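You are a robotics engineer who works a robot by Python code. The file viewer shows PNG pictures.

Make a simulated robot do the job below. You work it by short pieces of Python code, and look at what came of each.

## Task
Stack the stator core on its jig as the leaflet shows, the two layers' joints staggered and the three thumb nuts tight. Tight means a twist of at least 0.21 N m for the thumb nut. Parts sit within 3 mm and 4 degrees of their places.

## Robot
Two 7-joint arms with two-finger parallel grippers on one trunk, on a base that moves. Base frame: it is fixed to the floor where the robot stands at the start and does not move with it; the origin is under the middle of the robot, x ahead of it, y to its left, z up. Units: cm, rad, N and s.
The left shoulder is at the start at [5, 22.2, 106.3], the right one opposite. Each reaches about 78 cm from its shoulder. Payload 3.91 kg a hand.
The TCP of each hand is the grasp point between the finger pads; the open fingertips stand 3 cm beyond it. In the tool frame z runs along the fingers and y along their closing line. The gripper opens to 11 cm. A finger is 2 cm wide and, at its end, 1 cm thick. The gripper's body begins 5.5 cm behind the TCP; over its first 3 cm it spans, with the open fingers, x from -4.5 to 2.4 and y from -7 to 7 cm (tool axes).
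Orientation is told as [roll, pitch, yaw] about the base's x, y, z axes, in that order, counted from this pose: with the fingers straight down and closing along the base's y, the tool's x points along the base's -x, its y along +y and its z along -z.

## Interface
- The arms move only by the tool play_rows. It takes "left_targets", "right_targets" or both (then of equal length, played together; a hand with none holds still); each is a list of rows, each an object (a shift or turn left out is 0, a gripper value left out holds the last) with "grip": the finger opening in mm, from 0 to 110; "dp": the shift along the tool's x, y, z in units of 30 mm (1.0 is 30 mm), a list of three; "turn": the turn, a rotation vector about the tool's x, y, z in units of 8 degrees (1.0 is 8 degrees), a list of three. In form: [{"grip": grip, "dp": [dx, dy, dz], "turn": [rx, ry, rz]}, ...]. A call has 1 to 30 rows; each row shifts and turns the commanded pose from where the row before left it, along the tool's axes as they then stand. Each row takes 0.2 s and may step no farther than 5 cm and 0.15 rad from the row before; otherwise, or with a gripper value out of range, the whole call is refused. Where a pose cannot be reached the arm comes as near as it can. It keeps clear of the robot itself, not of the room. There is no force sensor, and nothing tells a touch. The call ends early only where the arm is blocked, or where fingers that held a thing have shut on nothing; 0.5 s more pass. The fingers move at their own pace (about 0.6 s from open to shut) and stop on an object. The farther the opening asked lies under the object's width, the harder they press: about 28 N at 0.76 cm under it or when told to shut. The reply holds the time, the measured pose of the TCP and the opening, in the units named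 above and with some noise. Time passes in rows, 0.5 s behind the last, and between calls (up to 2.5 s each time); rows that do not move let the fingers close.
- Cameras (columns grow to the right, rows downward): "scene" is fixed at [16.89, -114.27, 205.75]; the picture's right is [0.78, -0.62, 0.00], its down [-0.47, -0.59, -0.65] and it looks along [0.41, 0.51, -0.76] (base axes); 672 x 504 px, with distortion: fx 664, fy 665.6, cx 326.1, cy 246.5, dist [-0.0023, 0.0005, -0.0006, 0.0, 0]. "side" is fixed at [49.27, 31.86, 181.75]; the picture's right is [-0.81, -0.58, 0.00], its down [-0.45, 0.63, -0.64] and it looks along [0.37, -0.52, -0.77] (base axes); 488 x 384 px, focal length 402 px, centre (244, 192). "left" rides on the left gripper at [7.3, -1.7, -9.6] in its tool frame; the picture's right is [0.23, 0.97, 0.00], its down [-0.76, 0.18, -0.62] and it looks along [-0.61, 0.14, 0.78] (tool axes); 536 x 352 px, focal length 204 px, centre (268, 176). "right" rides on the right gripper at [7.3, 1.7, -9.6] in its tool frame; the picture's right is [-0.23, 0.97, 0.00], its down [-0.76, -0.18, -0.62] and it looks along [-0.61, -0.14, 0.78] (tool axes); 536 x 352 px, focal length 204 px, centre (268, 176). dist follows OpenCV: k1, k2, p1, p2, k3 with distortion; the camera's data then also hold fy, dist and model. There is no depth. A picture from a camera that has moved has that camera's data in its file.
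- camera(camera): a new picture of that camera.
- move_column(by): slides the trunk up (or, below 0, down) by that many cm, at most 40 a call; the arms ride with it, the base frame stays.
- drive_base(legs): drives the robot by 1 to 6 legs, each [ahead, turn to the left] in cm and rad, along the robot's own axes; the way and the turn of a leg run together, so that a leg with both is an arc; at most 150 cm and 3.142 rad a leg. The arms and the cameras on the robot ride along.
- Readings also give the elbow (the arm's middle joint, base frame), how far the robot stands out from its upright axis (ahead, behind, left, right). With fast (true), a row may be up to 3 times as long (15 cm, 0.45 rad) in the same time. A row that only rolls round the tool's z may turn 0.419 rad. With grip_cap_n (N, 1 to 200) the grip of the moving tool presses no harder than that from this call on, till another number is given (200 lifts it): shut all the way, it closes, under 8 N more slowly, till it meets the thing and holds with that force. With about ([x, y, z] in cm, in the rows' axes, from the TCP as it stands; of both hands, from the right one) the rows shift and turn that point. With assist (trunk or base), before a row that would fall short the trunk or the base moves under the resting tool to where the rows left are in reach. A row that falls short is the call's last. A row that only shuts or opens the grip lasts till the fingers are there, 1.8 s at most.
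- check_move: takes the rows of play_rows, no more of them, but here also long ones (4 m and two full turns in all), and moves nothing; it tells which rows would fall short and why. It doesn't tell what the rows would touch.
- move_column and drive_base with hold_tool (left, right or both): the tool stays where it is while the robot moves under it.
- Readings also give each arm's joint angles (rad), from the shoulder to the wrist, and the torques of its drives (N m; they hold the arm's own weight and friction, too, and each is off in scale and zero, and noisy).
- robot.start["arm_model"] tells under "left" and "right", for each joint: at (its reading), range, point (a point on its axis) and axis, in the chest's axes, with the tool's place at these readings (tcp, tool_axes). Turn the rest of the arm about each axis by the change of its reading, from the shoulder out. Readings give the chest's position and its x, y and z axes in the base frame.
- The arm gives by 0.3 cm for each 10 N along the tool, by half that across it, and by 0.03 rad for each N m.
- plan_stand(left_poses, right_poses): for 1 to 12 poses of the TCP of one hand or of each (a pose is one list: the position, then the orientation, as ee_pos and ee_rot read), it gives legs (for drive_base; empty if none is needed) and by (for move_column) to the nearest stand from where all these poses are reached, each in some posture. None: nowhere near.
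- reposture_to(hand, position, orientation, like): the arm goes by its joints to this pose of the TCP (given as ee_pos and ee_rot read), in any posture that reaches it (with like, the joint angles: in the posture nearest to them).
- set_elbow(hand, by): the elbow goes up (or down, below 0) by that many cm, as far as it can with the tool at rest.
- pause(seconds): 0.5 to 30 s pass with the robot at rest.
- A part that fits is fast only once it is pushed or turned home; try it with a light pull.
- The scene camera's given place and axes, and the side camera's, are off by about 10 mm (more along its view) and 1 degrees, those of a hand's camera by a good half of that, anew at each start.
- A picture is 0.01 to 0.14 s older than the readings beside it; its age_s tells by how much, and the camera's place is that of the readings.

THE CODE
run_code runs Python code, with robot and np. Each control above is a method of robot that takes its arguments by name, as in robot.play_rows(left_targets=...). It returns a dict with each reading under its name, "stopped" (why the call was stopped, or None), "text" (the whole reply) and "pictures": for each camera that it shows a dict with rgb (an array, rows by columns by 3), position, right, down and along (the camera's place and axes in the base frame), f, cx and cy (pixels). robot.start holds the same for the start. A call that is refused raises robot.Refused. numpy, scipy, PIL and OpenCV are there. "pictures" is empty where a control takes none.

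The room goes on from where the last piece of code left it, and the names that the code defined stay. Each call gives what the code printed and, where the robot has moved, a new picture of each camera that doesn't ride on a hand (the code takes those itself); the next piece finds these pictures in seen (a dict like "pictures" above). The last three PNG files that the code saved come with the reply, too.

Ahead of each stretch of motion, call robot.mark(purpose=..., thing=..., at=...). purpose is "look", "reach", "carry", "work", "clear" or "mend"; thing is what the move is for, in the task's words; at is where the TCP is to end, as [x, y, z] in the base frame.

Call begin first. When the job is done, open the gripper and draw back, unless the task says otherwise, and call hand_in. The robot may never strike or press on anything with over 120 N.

Request:
begin()

```text
The code runs in /workdir/runs/start0.
t: 0.0
left_ee_pos: [37.22, 15.55, 107.7]
left_ee_rot: [-0.001, 0.001, 0.003]
left_grip_width: 10.99
left_joint angles: [1.923, 0.705, -1.304, 1.838, -1.154, 1.958, -1.888]
left_joint torques: [10.73, -0.3, 4.68, -1.81, -0.03, 0.03, 0.1]
left_elbow: [27.32, 40.19, 115.09]
right_ee_pos: [47.05, -17.31, 109.58]
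right_ee_rot: [0.002, 0.001, 0.0]
right_grip_width: 11.01
right_joint angles: [1.929, 0.559, -1.365, 1.372, -1.328, 2.011, -2.241]
right_joint torques: [13.18, -0.16, 5.09, -0.02, -0.04, -0.13, 0.07]
right_elbow: [29.41, -36.21, 115.9]
trunk travel left (down, up): [-30.5, 17.8]
robot x, y, heading: [0.0, 0.35, -0.002]
stands out: [51.9, 29.3, 46.7, 43.2]
chest position: [-0.09, 0.16, 106.09]
chest axes: [[1.0, 0.0, 0.0], [0.0, 1.0, 0.0], [0.0, 0.0, 1.0]]
at 0 s; pictures: scene, side
```

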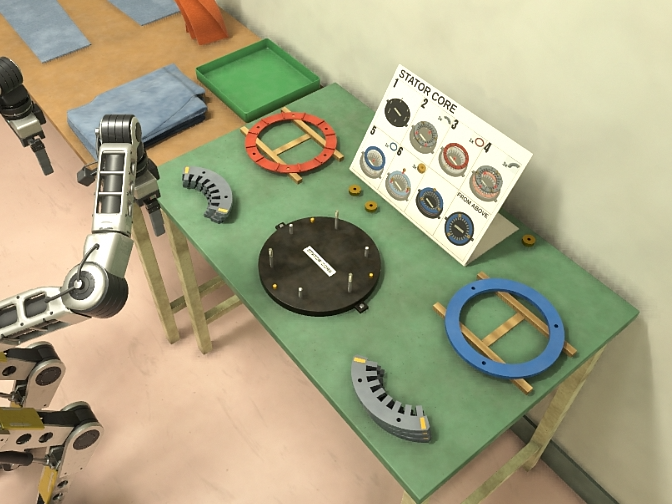

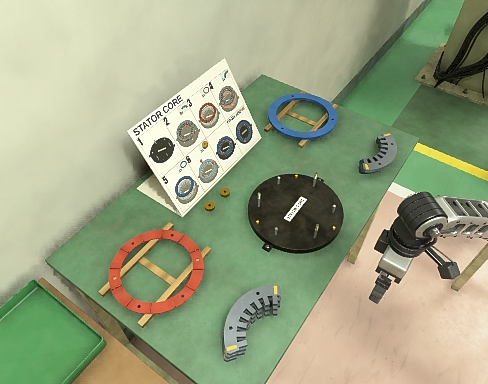

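```python
from PIL import Image
import cv2, os
print(robot.start.keys())
print(robot.start['text'])
print(robot.start['arm_model'])
P=robot.start['pictures']
for k,v in P.items():
    print(k,{a:b for a,b in v.items() if a!='rgb'})
def crop(rgb,box,s,name):
    im=Image.fromarray(rgb).crop(box); im=im.resize((im.width*s,im.height*s),Image.LANCZOS); im.save(name)
crop(P['scene']['rgb'],(340,55,550,275),5,'a.png')
crop(P['side']['rgb'],(115,50,275,225),6,'b.png')
crop(P['scene']['rgb'],(150,70,660,500),3,'c.png')
```

```text
dict_keys(['stopped', 'text', 't', 'left_ee_pos', 'left_ee_rot', 'left_grip_width', 'left_joint angles', 'left_joint torques', 'left_elbow', 'right_ee_pos', 'right_ee_rot', 'right_grip_width', 'right_joint angles', 'right_joint torques', 'right_elbow', 'trunk travel left (down, up)', 'robot x, y, heading', 'stands out', 'chest position', 'chest axes', 'pictures', 'arm_model'])
t: 0.0
left_ee_pos: [37.22, 15.55, 107.7]
left_ee_rot: [-0.001, 0.001, 0.003]
left_grip_width: 10.99
left_joint angles: [1.923, 0.705, -1.304, 1.838, -1.154, 1.958, -1.888]
left_joint torques: [10.73, -0.3, 4.68, -1.81, -0.03, 0.03, 0.1]
left_elbow: [27.32, 40.19, 115.09]
right_ee_pos: [47.05, -17.31, 109.58]
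right_ee_rot: [0.002, 0.001, 0.0]
right_grip_width: 11.01
right_joint angles: [1.929, 0.559, -1.365, 1.372, -1.328, 2.011, -2.241]
right_joint torques: [13.18, -0.16, 5.09, -0.02, -0.04, -0.13, 0.07]
right_elbow: [29.41, -36.21, 115.9]
trunk travel left (down, up): [-30.5, 17.8]
robot x, y, heading: [0.0, 0.35, -0.002]
stands out: [51.9, 29.3, 46.7, 43.2]
chest position: [-0.09, 0.16, 106.09]
chest axes: [[1.0, 0.0, 0.0], [0.0, 1.0, 0.0], [0.0, 0.0, 1.0]]
{'left': {'at': [1.92405, 0.70546, -1.30411, 1.83748, -1.15296, 1.95791, -1.88775], 'range': [[-1.15192, 2.96706], [-0.40143, 2.56563], [-2.56563, 2.56563], [0.03491, 2.51327], [-2.86234, 2.86234], [-2.00713, 2.00713], [-3.00197, 3.00197]], 'point': [[5.0, 15.78, 0.0], [5.0, 22.22, 0.0], [11.38, 28.01, 2.35], [27.25, 40.05, 8.76], [31.56, 32.81, 13.0], [37.24, 15.59, 20.4], [37.24, 15.59, 14.9]], 'axis': [[0.0, -1.0, 0.0], [-0.3459, 0.0, 0.9383], [-0.7143, -0.6483, -0.2633], [0.494, -0.2006, -0.846], [-0.2899, 0.8793, -0.3778], [0.9497, 0.3133, 0.0005], [-0.0006, 0.0001, 1.0]], 'slides': [False, False, False, False, False, False, False], 'tcp': [37.25, 15.59, 1.4], 'tool_axes': [[-1.0, -0.0017, -0.0006], [-0.0017, 1.0, -0.0001], [0.0006, -0.0001, -1.0]]}, 'right': {'at': [1.92929, 0.55868, -1.36432, 1.37113, -1.32802, 2.00992, -2.2417], 'range': [[-1.15192, 2.96706], [-0.40143, 2.56563], [-2.56563, 2.56563], [0.03491, 2.51327], [-2.86234, 2.86234], [-2.00713, 2.00713], [-3.00197, 3.00197]], 'point': [[5.0, -15.78, 0.0], [5.0, -22.22, 0.0], [12.09, -26.96, 2.66], [29.46, -36.34, 9.6], [36.04, -31.18, 13.96], [47.07, -17.3, 22.29], [47.07, -17.3, 16.79]], 'axis': [[0.0, -1.0, 0.0], [0.3509, 0.0, -0.9364], [0.7941, -0.53, 0.2976], [-0.4452, -0.1738, 0.8784], [0.5631, 0.7084, 0.4255], [-0.7828, 0.6223, 0.0001], [0.0002, 0.0004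, -1.0]], 'slides': [False, False, False, False, False, False, False], 'tcp': [47.07, -17.3, 3.29], 'tool_axes': [[-1.0, 0.0007, -0.0002], [0.0007, 1.0, 0.0004], [0.0002, 0.0004, -1.0]]}}
scene {'position': array([  16.89, -114.27,  205.75]), 'right': array([ 0.7822, -0.623 ,  0.    ]), 'down': array([-0.4721, -0.5928, -0.6525]), 'along': array([ 0.4065,  0.5104, -0.7578]), 'f': 664.0, 'cx': 326.1, 'cy': 246.5, 'fy': 665.6, 'dist': array([-0.0023,  0.0005, -0.0006,  0.    ,  0.    ]), 'model': 'radial', 'age_s': 0.096}
right {'position': array([ 39.72, -15.69, 119.15]), 'right': array([2.271e-01, 9.739e-01, 2.000e-04]), 'down': array([ 0.7626, -0.178 ,  0.622 ]), 'along': array([ 0.6057, -0.141 , -0.783 ]), 'f': 203.8, 'cx': 268.0, 'cy': 176.0, 'age_s': 0.047}
left {'position': array([ 30.14,  13.87, 117.27]), 'right': array([-0.2279,  0.9737,  0.0014]), 'down': array([0.7612, 0.1773, 0.6237]), 'along': array([ 0.607 ,  0.1432, -0.7816]), 'f': 203.8, 'cx': 268.0, 'cy': 176.0, 'age_s': 0.029}
side {'position': array([ 49.27,  31.86, 181.75]), 'right': array([-0.8145, -0.5802,  0.    ]), 'down': array([-0.4466,  0.627 , -0.6383]), 'along': array([ 0.3703, -0.5199, -0.7698]), 'f': 401.8, 'cx': 244.0, 'cy': 192.0, 'age_s': 0.097}
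at 0 s; pictures: a.png, b.png, c.png
```

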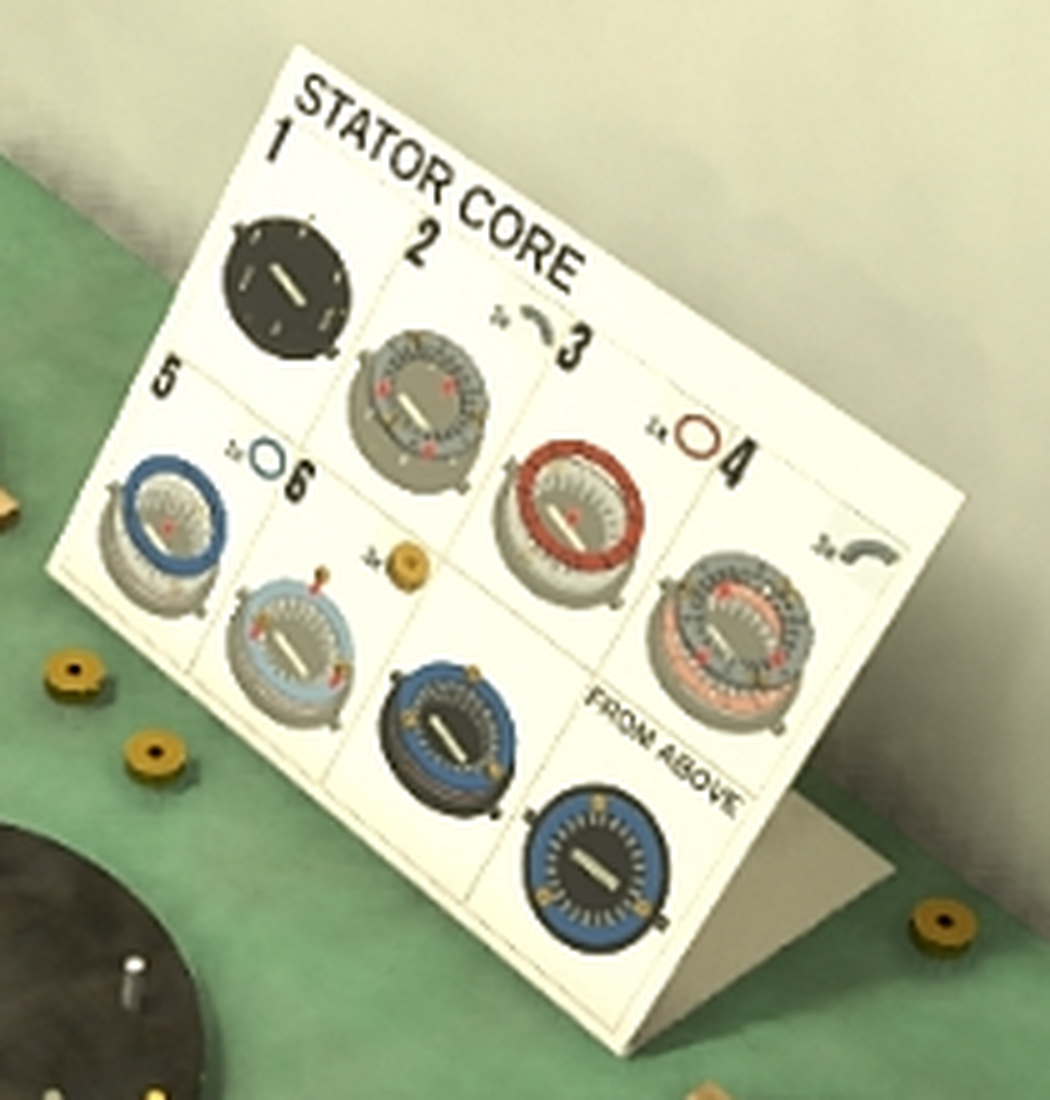

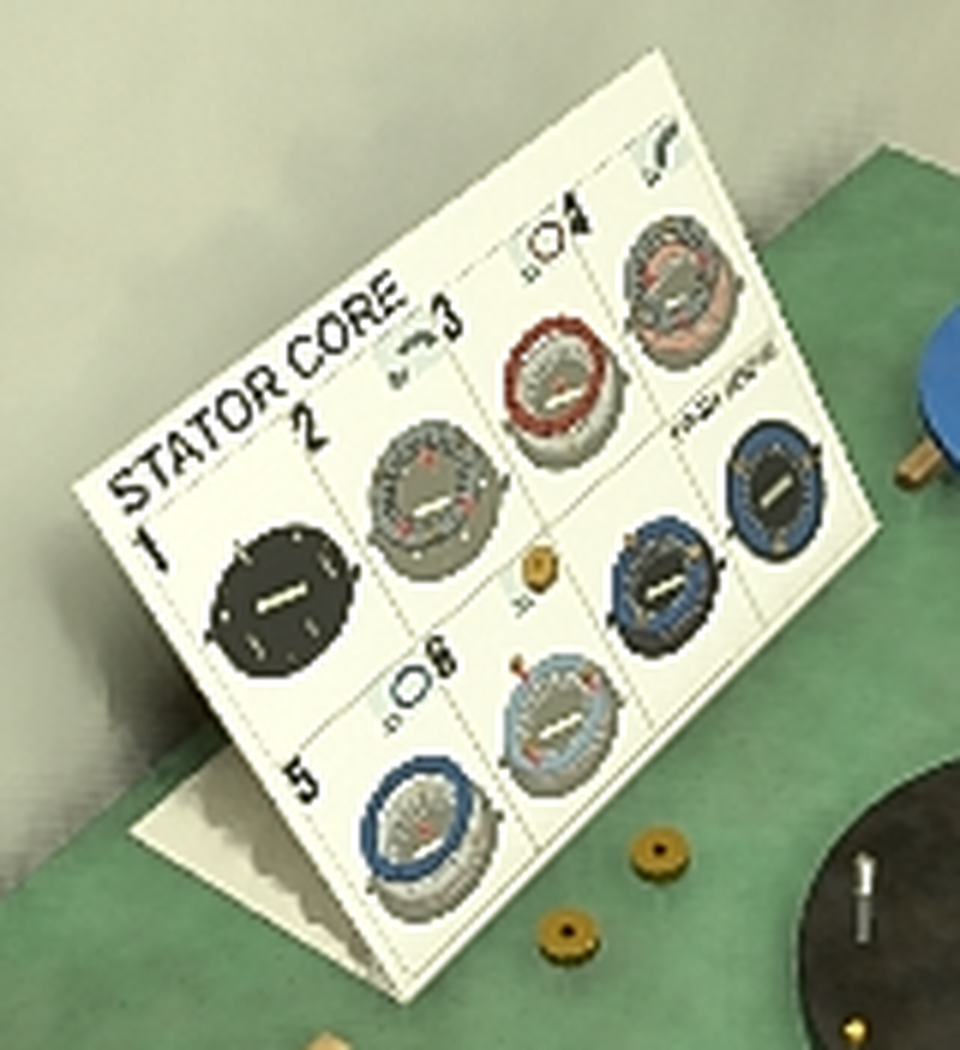

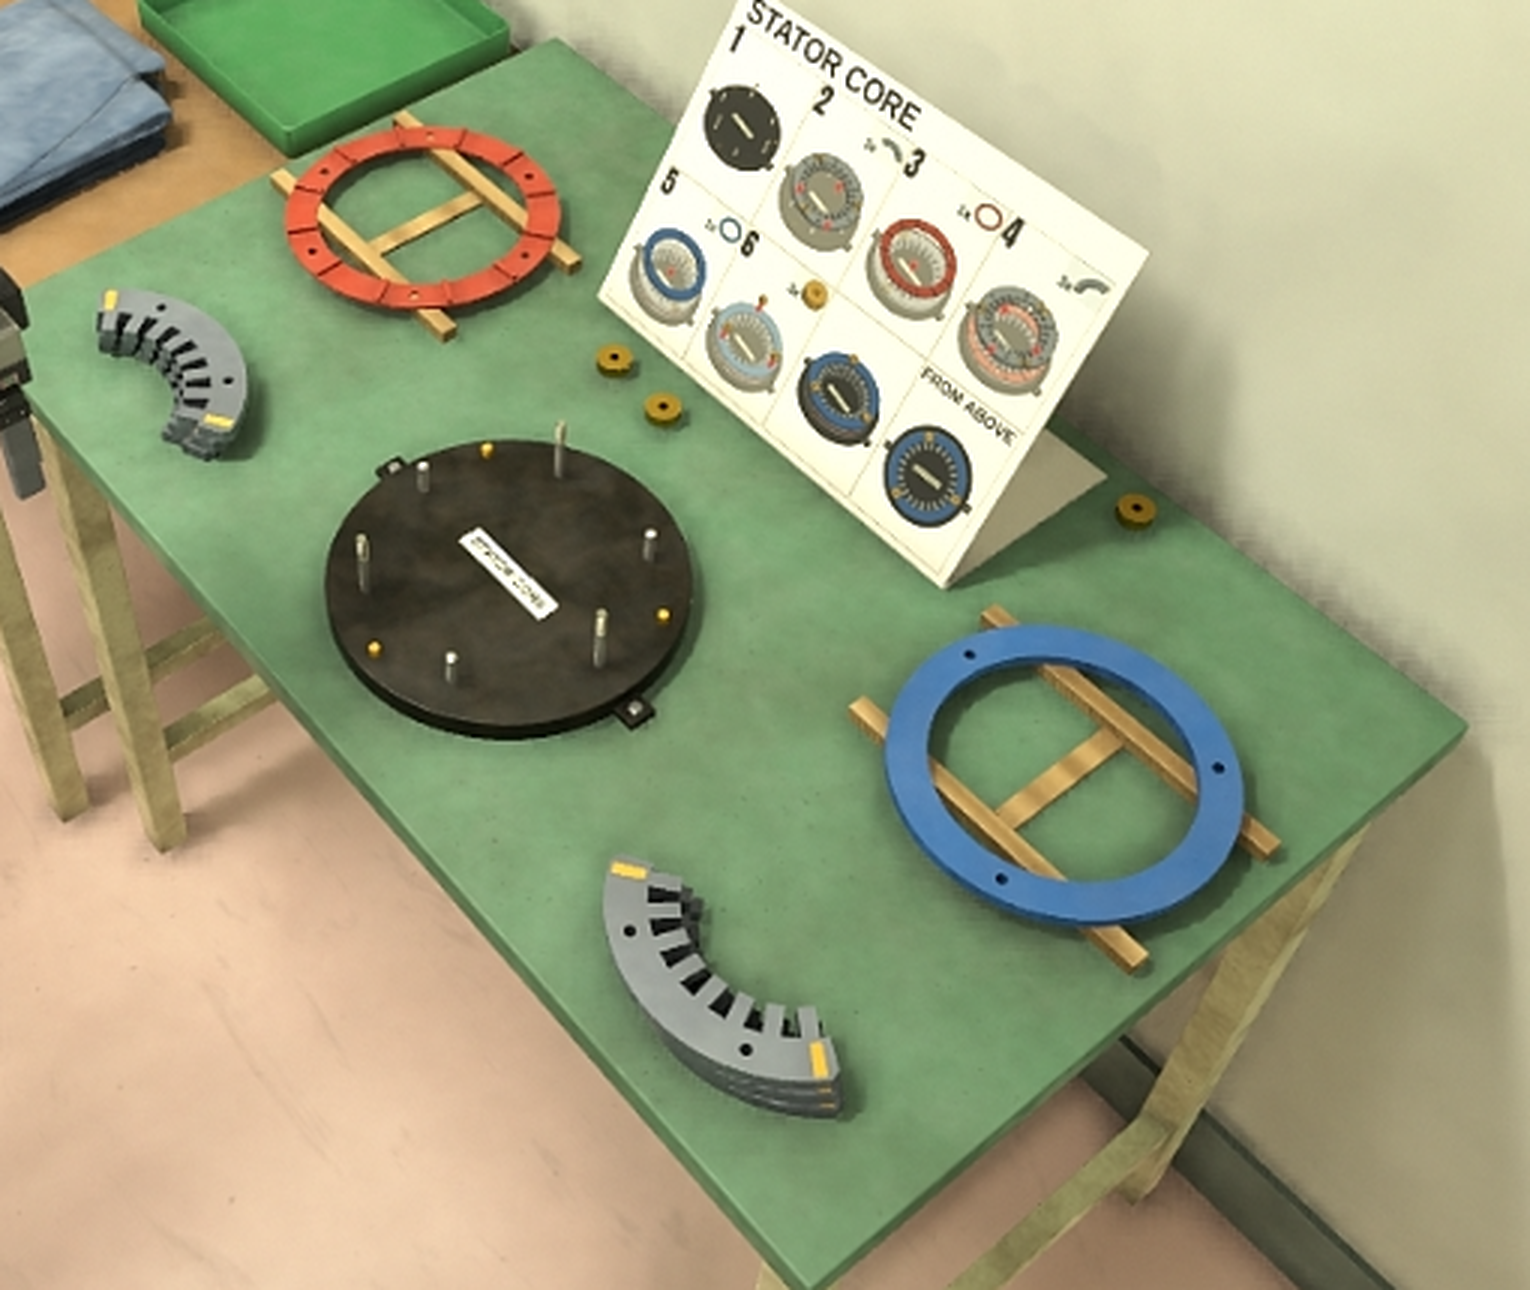

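```python
def shot(cam,n=1):
    ims=[]
    for i in range(n):
        r=robot.camera(camera=cam); p=r['pictures'][cam]; ims.append(p['rgb'].astype(float))
    p=dict(p); p['rgb']=np.clip(np.mean(ims,0),0,255).astype(np.uint8); p['r']={k:v for k,v in r.items() if k!='pictures'}
    return p
S0=shot('scene',8); D0=shot('side',8); L0=shot('left',4); R0=shot('right',4)
print(R0['r'])
crop(L0['rgb'],(0,0,536,352),2,'a.png')
crop(R0['rgb'],(0,0,536,352),3,'b.png')
crop(D0['rgb'],(40,50,430,384),4,'c.png')
```

```text
{'stopped': None, 'text': 'taken', 'taken': ''}
at 0 s; pictures: a.png, b.png, c.png
```

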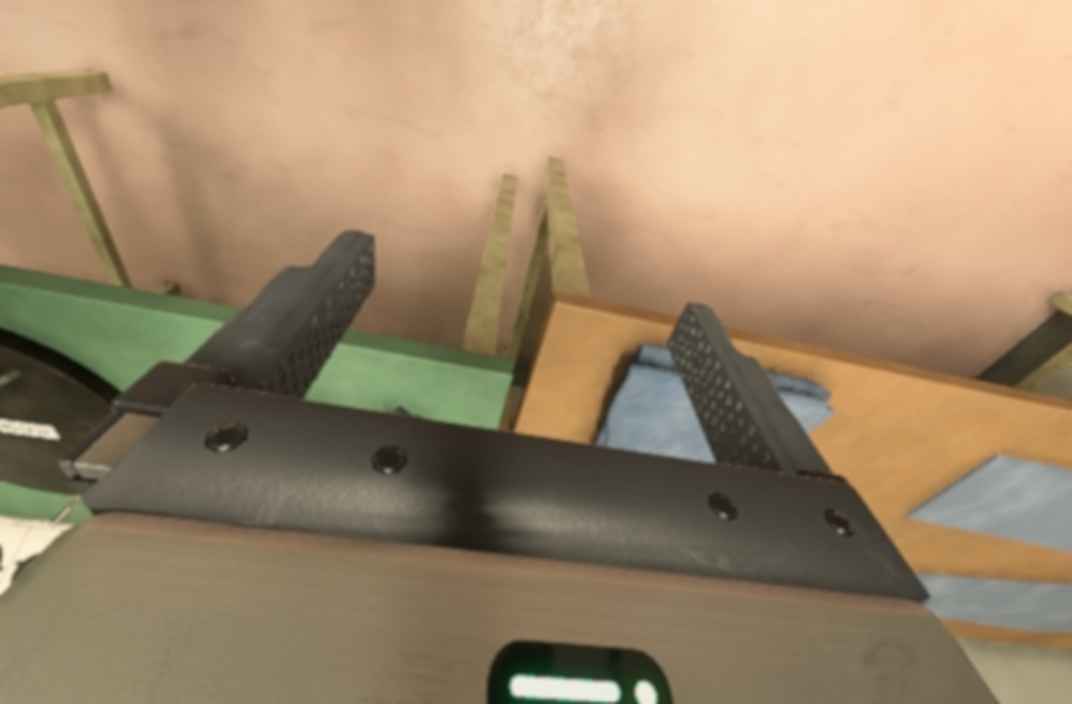

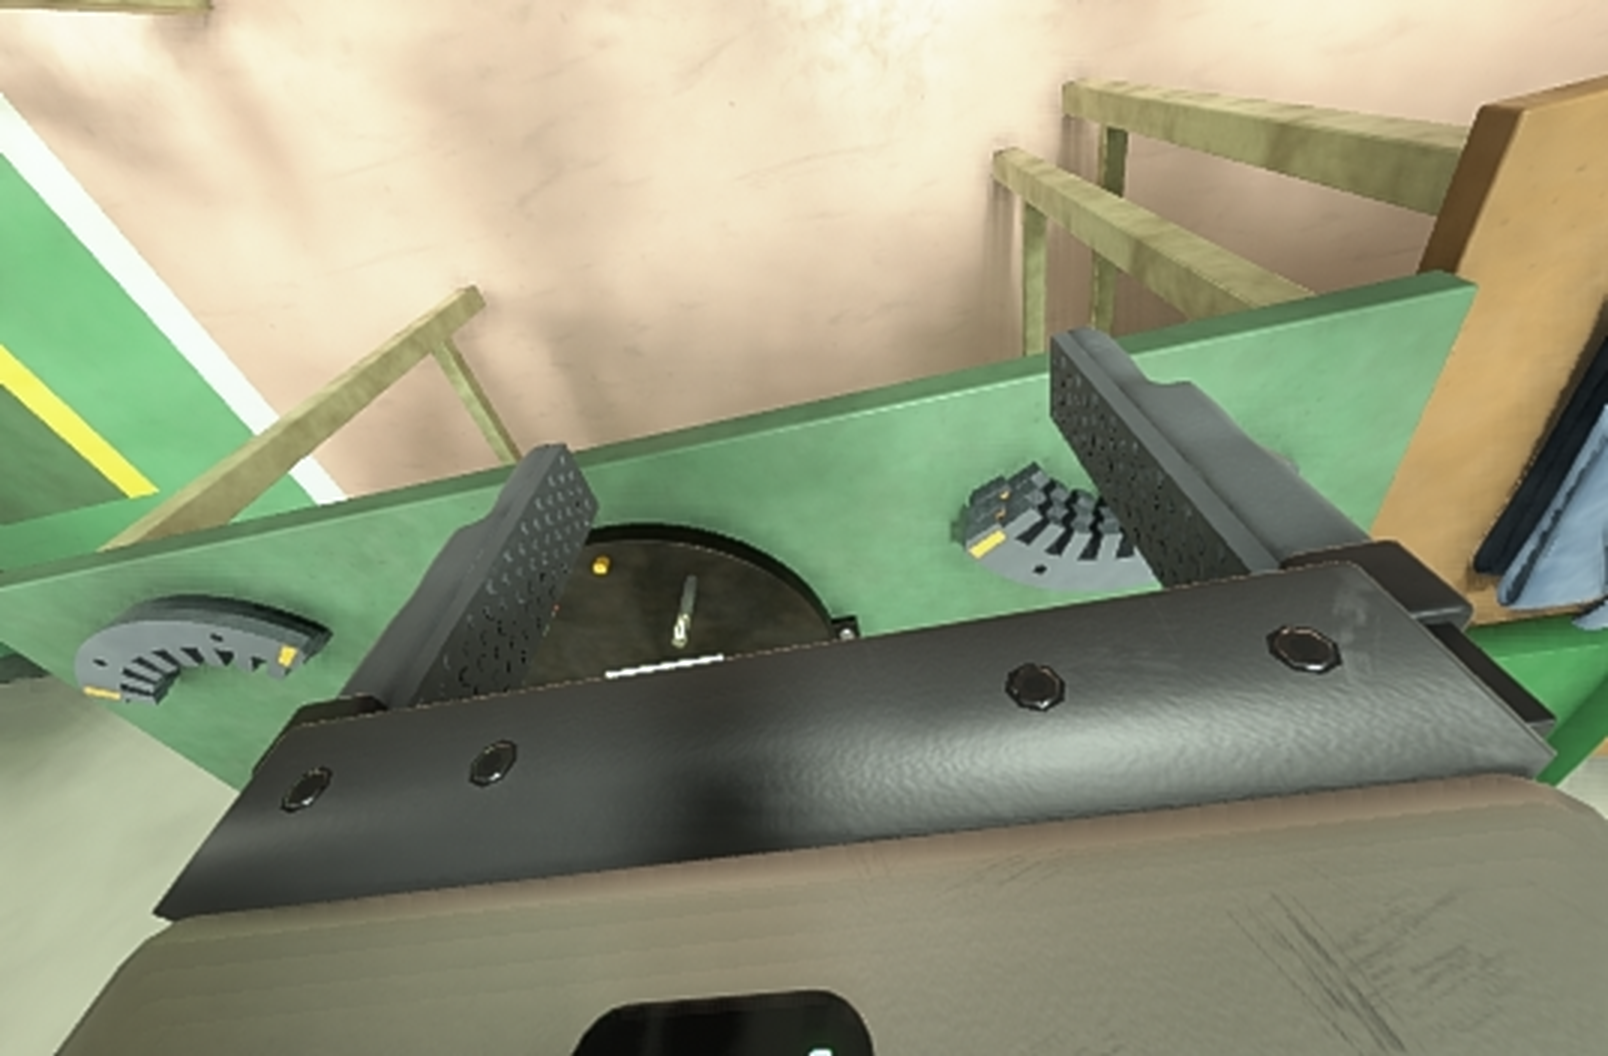

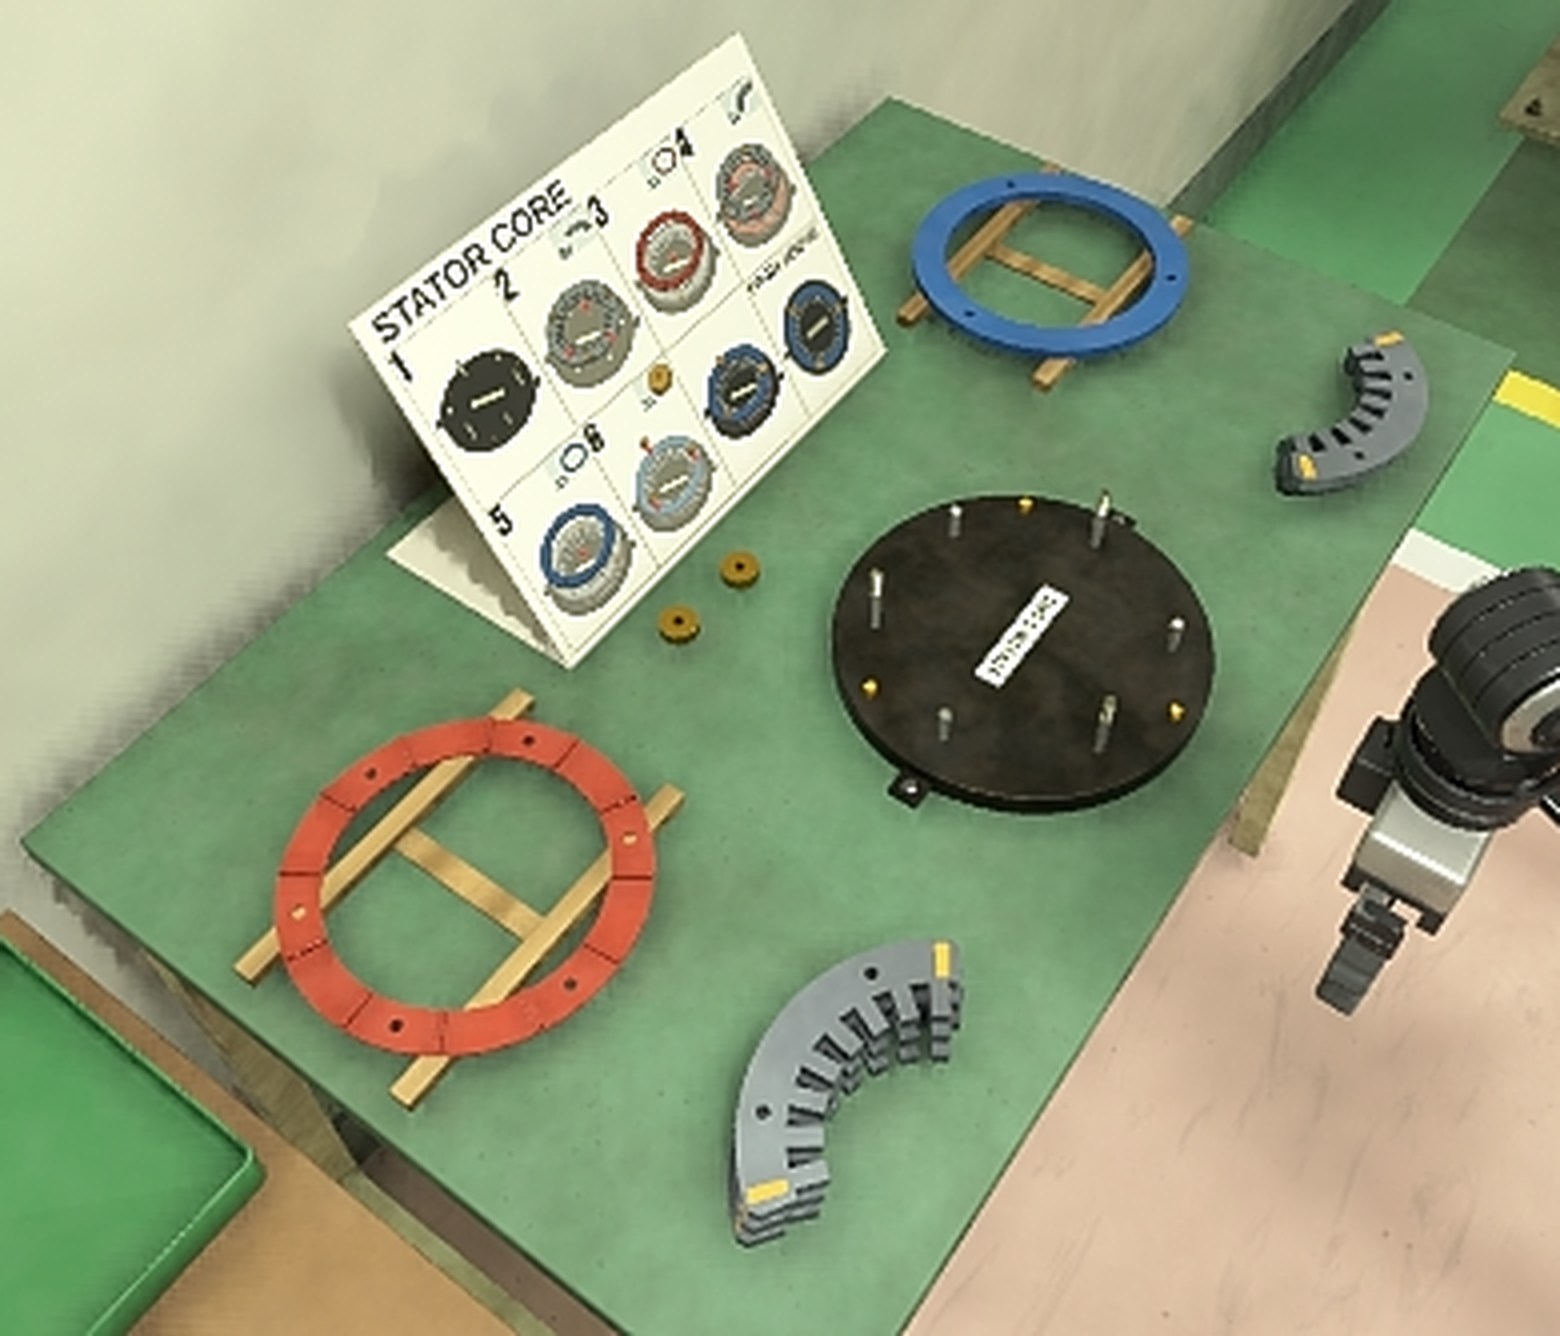

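```python
from PIL import ImageDraw
def zoom(p,box,s,name,grid=10,pts=None,gamma=1.0,lines=None):
    rgb=p['rgb'] if isinstance(p,dict) else p
    if gamma!=1: rgb=(255*(rgb/255.)**gamma).astype(np.uint8)
    im=Image.fromarray(rgb).crop(box); im=im.resize((im.width*s,im.height*s),Image.BICUBIC)
    d=ImageDraw.Draw(im)
    if grid:
        for x in range((box[0]//grid+1)*grid,box[2],grid):
            X=(x-box[0]+.5)*s; d.line([(X,0),(X,8)],fill=(0,255,255)); d.text((X+2,8),str(x),fill=(0,255,255))
        for y in range((box[1]//grid+1)*grid,box[3],grid):
            Y=(y-box[1]+.5)*s; d.line([(0,Y),(8,Y)],fill=(0,255,255)); d.text((10,Y-5),str(y),fill=(0,255,255))
    if pts is not None:
        for (x,y) in pts:
            X=(x-box[0]+.5)*s;Y=(y-box[1]+.5)*s
            d.ellipse([X-1.5,Y-1.5,X+1.5,Y+1.5],fill=(255,0,255))
    if lines is not None:
        for ln in lines:
            d.line([((x-box[0]+.5)*s,(y-box[1]+.5)*s) for x,y in ln],fill=(255,0,255))
    if name: im.save(name)
    return im
zoom(S0,(250,200,390,325),10,'a.png',gamma=.7)
zoom(D0,(240,165,352,260),12,'b.png',gamma=.7)
# rectify leaflet
src=np.float32([[340+297/5,55+45/5],[340+965/5,55+495/5],[340+625/5,55+1057/5],[340+47/5,55+570/5]])-0.5
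H=cv2.getPerspectiveTransform(src,np.float32([[0,0],[1500,0],[1500,1000],[0,1000]]))
Image.fromarray(cv2.warpPerspective(S0['rgb'],H,(1500,1000),flags=cv2.INTER_LANCZOS4)).save('c.png')
```

```text
at 0 s; pictures: a.png, b.png, c.png
```

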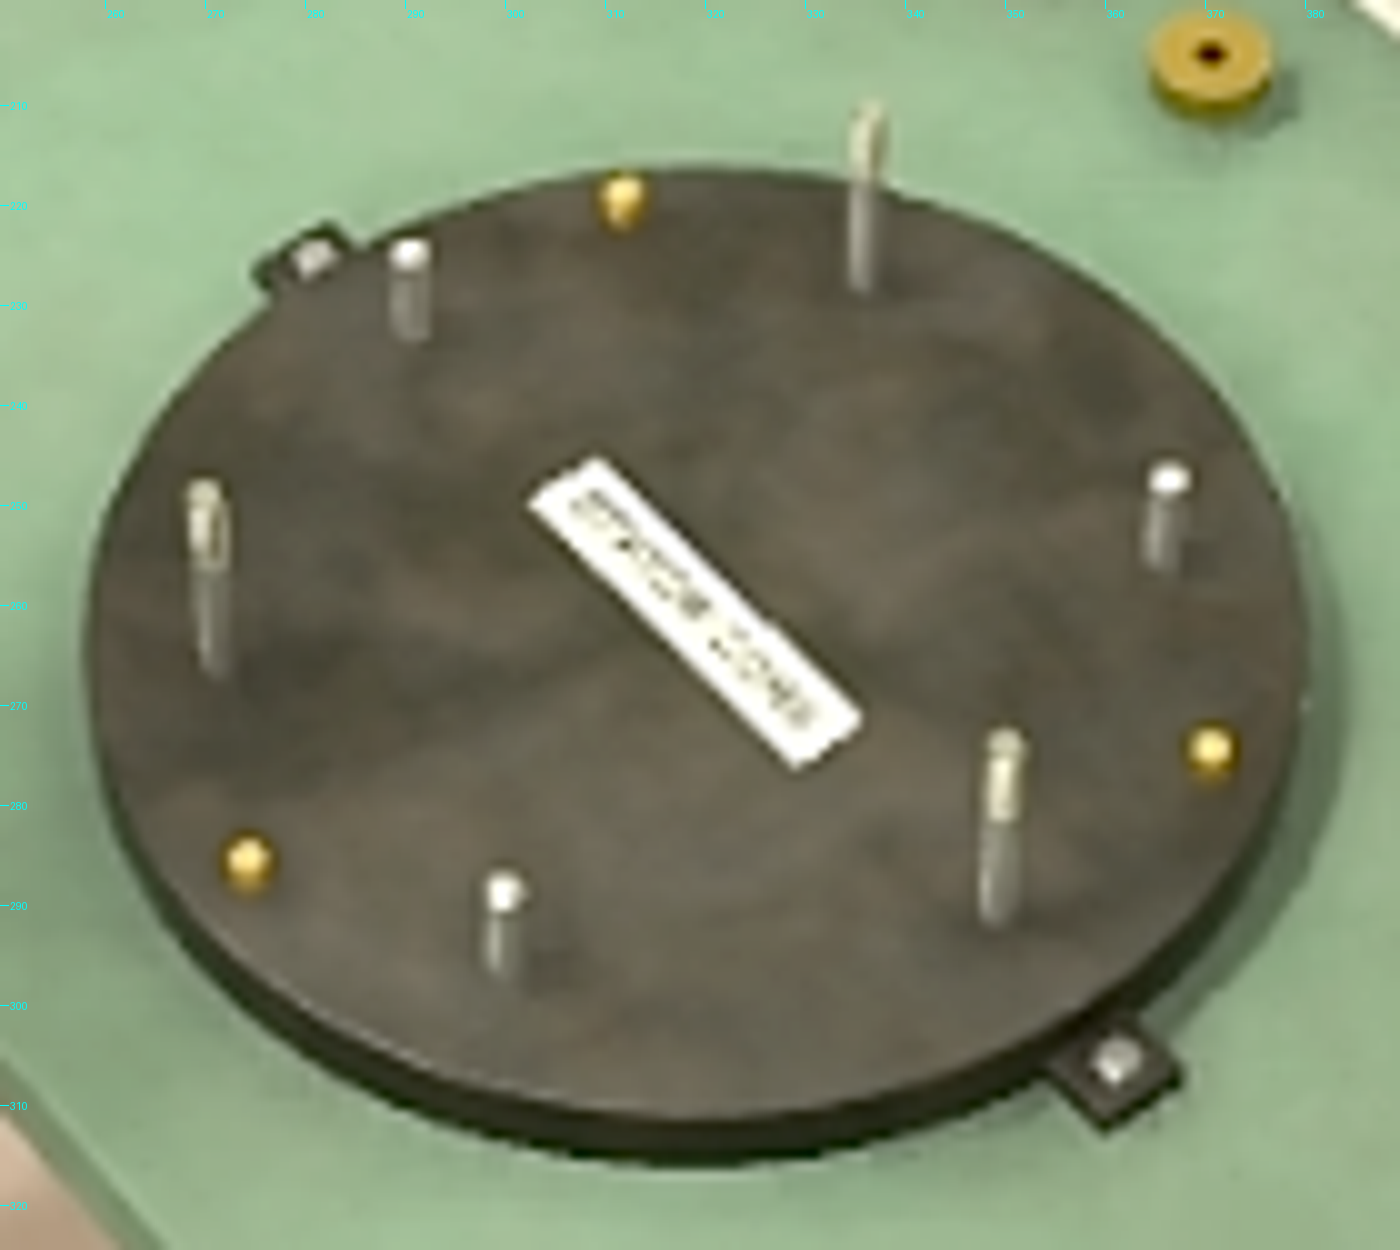

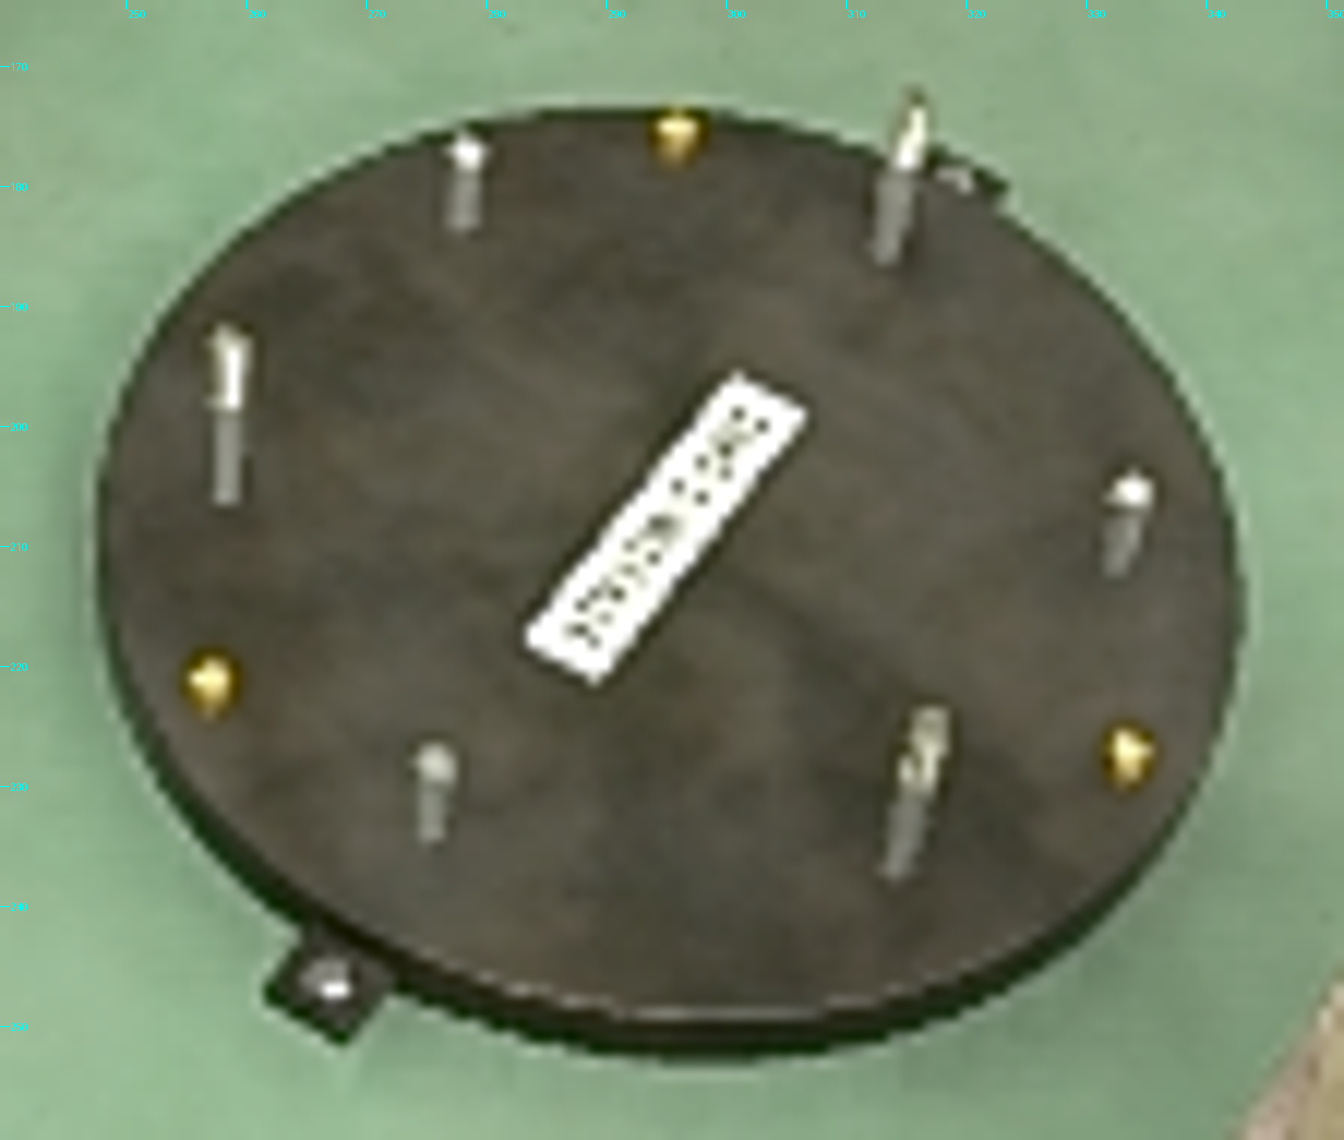

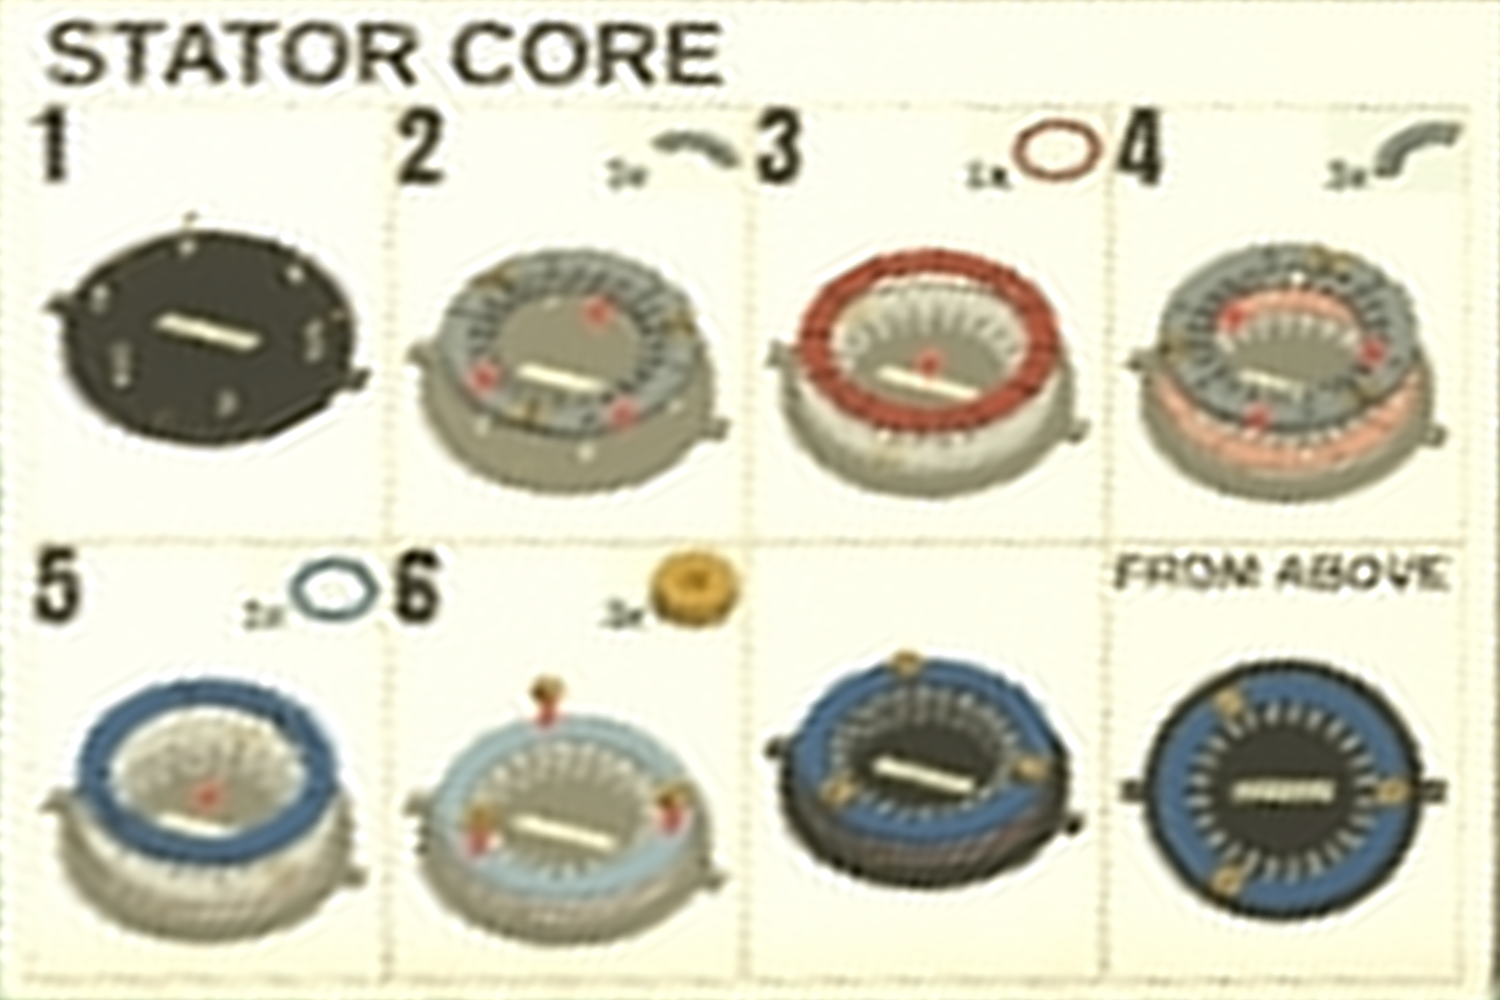

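```python
from scipy.spatial.transform import Rotation as Rot
from scipy.optimize import least_squares
np.set_printoptions(precision=3,suppress=True,linewidth=160)
def orth(M):
    u,s,vt=np.linalg.svd(M); return u@vt
class Cam:
    def __init__(s,p,d=None):
        s.pos=np.array(p['position'],float); s.R=orth(np.array([p['right'],p['down'],p['along']],float).T)
        s.f=p['f']; s.fy=p.get('fy',p['f']); s.cx=p['cx']; s.cy=p['cy']; s.dist=np.array(p.get('dist',np.zeros(5)))
        s.rgb=p['rgb']
        if d is not None:
            s.pos=s.pos+s.R@np.array(d[:3]); s.R=s.R@Rot.from_rotvec(d[3:6]).as_matrix()
    def proj(s,X):
        X=np.asarray(X,float); q=(X-s.pos)@s.R; x=q[...,0]/q[...,2]; y=q[...,1]/q[...,2]
        k1,k2,p1,p2,k3=s.dist; r2=x*x+y*y; k=1+k1*r2+k2*r2*r2
        xd=x*k+2*p1*x*y+p2*(r2+2*x*x); yd=y*k+p1*(r2+2*y*y)+2*p2*x*y
        return np.stack([s.f*xd+s.cx-.5,s.fy*yd+s.cy-.5],-1)
    def ray(s,uv):
        uv=np.asarray(uv,float); xd=(uv[...,0]-s.cx+.5)/s.f; yd=(uv[...,1]-s.cy+.5)/s.fy; x,y=xd,yd
        k1,k2,p1,p2,k3=s.dist
        for i in range(3):
            r2=x*x+y*y; k=1+k1*r2+k2*r2*r2
            x,y=(xd-2*p1*x*y-p2*(r2+2*x*x))/k,(yd-p1*(r2+2*y*y)-2*p2*x*y)/k
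        d=np.stack([x,y,np.ones_like(x)],-1)@s.R.T; return d/np.linalg.norm(d,axis=-1,keepdims=True)
    def atz(s,uv,z):
        d=s.ray(uv); return s.pos+d*((z-s.pos[2])/d[...,2])[...,None]
def tri(obs):
    A=np.zeros((3,3));b=np.zeros(3)
    for c,uv in obs:
        d=c.ray(uv);M=np.eye(3)-np.outer(d,d);A+=M;b+=M@c.pos
    X=np.linalg.solve(A,b); return X,[np.round(c.proj(X)-uv,1) for c,uv in obs]
def Z(box,s): return lambda x,y:np.array([box[0]+x/s-.5,box[1]+y/s-.5])
zs=Z((250,200),10); zd=Z((240,165),12); zc=Z((150,70),3); ze=Z((40,50),4)
pairs={'y30':(zs(1210,750),zd(677,133)),'y150':(zs(622,198),zd(211,682)),'y270':(zs(248,861),zd(1128,755)),
'p60':(zs(1168,479),zd(467,152)),'p180':(zs(409,252),zd(435,763)),'p300':(zs(505,890),zd(1132,491)),
's0':(zs(1006,742),zd(917,100)),'s120':(zs(870,113),zd(230,340)),'s240':(zs(204,492),zd(932,720)),
's0b':(zs(996,914),zd(887,255)),'s120b':(zs(861,284),zd(227,494)),'s240b':(zs(216,666),zd(895,868)),
'lug0':(zs(1118,1060),zd(955,180)),'lug180':(zs(314,257),zd(328,982)),
'lab1':(zs(597,456),zd(522,640)),'lab2':(zs(527,501),zd(597,686)),'lab3':(zs(797,772),zd(808,411)),'lab4':(zs(865,720),zd(737,371)),
'nutA':(zc(614,357),ze(679,621)),'nutB':(zc(663,406),ze(740,567)),
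'b1':(zc(969,654),ze(969,314)),'b2':(zc(1218,768),ze(1011,184)),'b3':(zc(1001,879),ze(1171,277)),
'r1':(zc(525,255),ze(529,741)),'r2':(zc(529,177),ze(371,774)),'r3':(zc(430,135),ze(298,912)),'r4':(zc(325,172),ze(396,1025)),'r5':(zc(312,251),ze(570,985)),'r6':(zc(414,295),ze(629,838)),
'L1':(zc(160,307),ze(763,1112)),'L2':(zc(228,380),ze(871,973)),'R1':(zc(630,931),ze(1358,455)),'R2':(zc(746,1050),ze(1409,376)),
'tFR':(zc(1468,727),ze(889,96)),'tFL':(zc(555,37),ze(21,843)),
'lfTL':(Z((340,55),5)(297,45),Z((115,50),6)(72,487)),'lfTR':(Z((340,55),5)(965,495),Z((115,50),6)(657,48)),'lfBR':(Z((340,55),5)(625,1057),Z((115,50),6)(880,527)),'lfBL':(Z((340,55),5)(47,570),Z((115,50),6)(405,1003))}
cs=Cam(S0);cd=Cam(D0);cr=Cam(R0)
W={}
for k,(a,b) in pairs.items():
    X,e=tri([(cs,a),(cd,b)]);W[k]=X;print(k,X,e)
print(cs.atz(zc(1136,508),W['nutA'][2]), cs.atz(zc(810,1288),W['tFR'][2]))
```

```text
y30 [ 84.404 -47.02   86.624] [array([ 2.8, -2.3]), array([1.7, 1.9])]
y150 [ 84.366 -25.123  86.771] [array([ 2.7, -2.1]), array([1.9, 2.2])]
y270 [ 65.364 -36.061  86.724] [array([ 3.4, -2.2]), array([2.3, 2.3])]
p60 [ 87.691 -41.549  88.75 ] [array([ 2.6, -2.2]), array([1.7, 1.9])]
p180 [ 78.067 -24.972  88.902] [array([ 2.7, -2. ]), array([2. , 2.2])]
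p300 [ 68.515 -41.575  88.787] [array([ 3.4, -2.3]), array([2.3, 2.2])]
s0 [ 78.077 -47.074  91.922] [array([ 2.9, -2.3]), array([1.8, 2. ])]
s120 [ 87.687 -30.519  92.034] [array([ 2.6, -2.2]), array([1.8, 2.1])]
s240 [ 68.481 -30.48   92.118] [array([ 3.2, -2.2]), array([2.3, 2.3])]
s0b [ 78.003 -47.153  85.857] [array([ 3. , -2.3]), array([1.9, 2. ])]
s120b [ 87.54  -30.503  86.1  ] [array([ 2.6, -2.2]), array([1.8, 2.1])]
s240b [ 68.427 -30.491  86.007] [array([ 3.4, -2.3]), array([2.4, 2.4])]
lug0 [ 78.104 -51.381  84.796] [array([ 3.2, -2.5]), array([1.9, 2.1])]
lug180 [ 78.066 -20.714  85.033] [array([ 2.5, -1.8]), array([1.8, 2. ])]
lab1 [ 79.126 -30.94   86.135] [array([ 2.9, -2.2]), array([2. , 2.2])]
lab2 [ 77.001 -30.938  85.992] [array([ 2.8, -2.1]), array([2. , 2.1])]
lab3 [ 76.997 -41.286  86.014] [array([ 3.1, -2.4]), array([2.1, 2.2])]
lab4 [ 79.059 -41.202  86.234] [array([ 3.1, -2.4]), array([2. , 2.2])]
nutA [100.092 -22.504  85.668] [array([ 2. , -1.9]), array([1.5, 1.8])]
nutB [ 99.624 -29.47   85.53 ] [array([ 2.1, -2. ]), array([1.5, 1.8])]
b1 [100.241 -63.92   86.209] [array([ 2.7, -2.5]), array([1.5, 1.8])]
b2 [106.873 -82.169  86.086] [array([ 2.9, -2.8]), array([1.4, 1.8])]
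b3 [ 87.866 -78.763  86.172] [array([ 3.5, -3.1]), array([1.7, 2. ])]
r1 [101.935  -7.769  86.001] [array([ 1.7, -1.7]), array([1.5, 1.8])]
r2 [109.096   0.654  85.926] [array([ 1.6, -1.7]), array([1.5, 1.8])]
r3 [105.209  11.045  86.257] [array([ 1.4, -1.4]), array([1.4, 1.7])]
r4 [94.405 12.893 86.114] [array([ 1.8, -1.5]), array([1.7, 2. ])]
r5 [87.287  4.565 86.016] [array([ 2.1, -1.7]), array([1.9, 2.2])]
r6 [91.058 -5.818 86.   ] [array([ 2.1, -1.8]), array([1.8, 2.1])]
L1 [71.802  4.636 88.068] [array([ 2.7, -1.7]), array([2.4, 2.7])]
L2 [71.601 -6.392 87.954] [array([ 2.8, -1.8]), array([2.3, 2.5])]
R1 [ 64.765 -66.471  87.445] [array([ 4.2, -3. ]), array([2.4, 2.2])]
R2 [ 65.011 -77.628  87.416] [array([ 4.3, -3.1]), array([2.2, 2.1])]
tFR [126.584 -90.75   83.358] [array([ 2.9, -3. ]), array([1.3, 1.8])]
tFL [126.065  17.982  84.199] [array([ 0.9, -1.1]), array([1. , 1.2])]
lfTL [119.665 -14.855 110.83 ] [array([ 1.2, -1.8]), array([1.2, 1.6])]
lfTR [119.866 -57.169 110.571] [array([ 1.7, -2.2]), array([1. , 1.6])]
lfBR [104.697 -57.515  84.262] [array([ 2.3, -2.2]), array([1.3, 1.6])]
lfBL [104.584 -14.946  84.552] [array([ 1.7, -1.7]), array([1.4, 1.7])]
[120.888 -62.027  85.668] [ 57.977 -90.325  83.358]
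at 0 s; pictures: none, as the robot has not moved
```

```python
import time
t=time.time()
for i in range(5):
    p=robot.camera(camera='right')['pictures']['right']; print(p['position'],p['right'],p['along'],p['age_s'])
print(time.time()-t)
def mont(ims,name):
    w=sum(i.width for i in ims);h=max(i.height for i in ims);M=Image.new('RGB',(w,h));x=0
    for i in ims: M.paste(i,(x,0));x+=i.width
    M.save(name)
mont([zoom(S0,(342,348,440,450),9,None),zoom(D0,(215,278,290,368),10,None)],'a.png')
mont([zoom(S0,(10,110,70,190),7,None),zoom(S0,(125,160,185,245),7,None),zoom(D0,(360,240,420,310),8,None)],'b.png')
mont([zoom(S0,(342,178,386,218),14,None),zoom(S0,(512,226,544,254),14,None),zoom(D0,(198,182,236,216),14,None)],'c.png')
```

```text
[ 39.72 -15.69 119.15] [0.227 0.974 0.   ] [ 0.606 -0.141 -0.783] 0.047
[ 39.72 -15.69 119.15] [0.227 0.974 0.   ] [ 0.606 -0.141 -0.783] 0.047
[ 39.72 -15.69 119.15] [0.227 0.974 0.   ] [ 0.606 -0.141 -0.783] 0.047
[ 39.72 -15.69 119.15] [0.227 0.974 0.   ] [ 0.606 -0.141 -0.783] 0.047
[ 39.72 -15.69 119.15] [0.227 0.974 0.   ] [ 0.606 -0.141 -0.783] 0.047
0.7830147743225098
at 0 s; pictures: a.png, b.png, c.png
```

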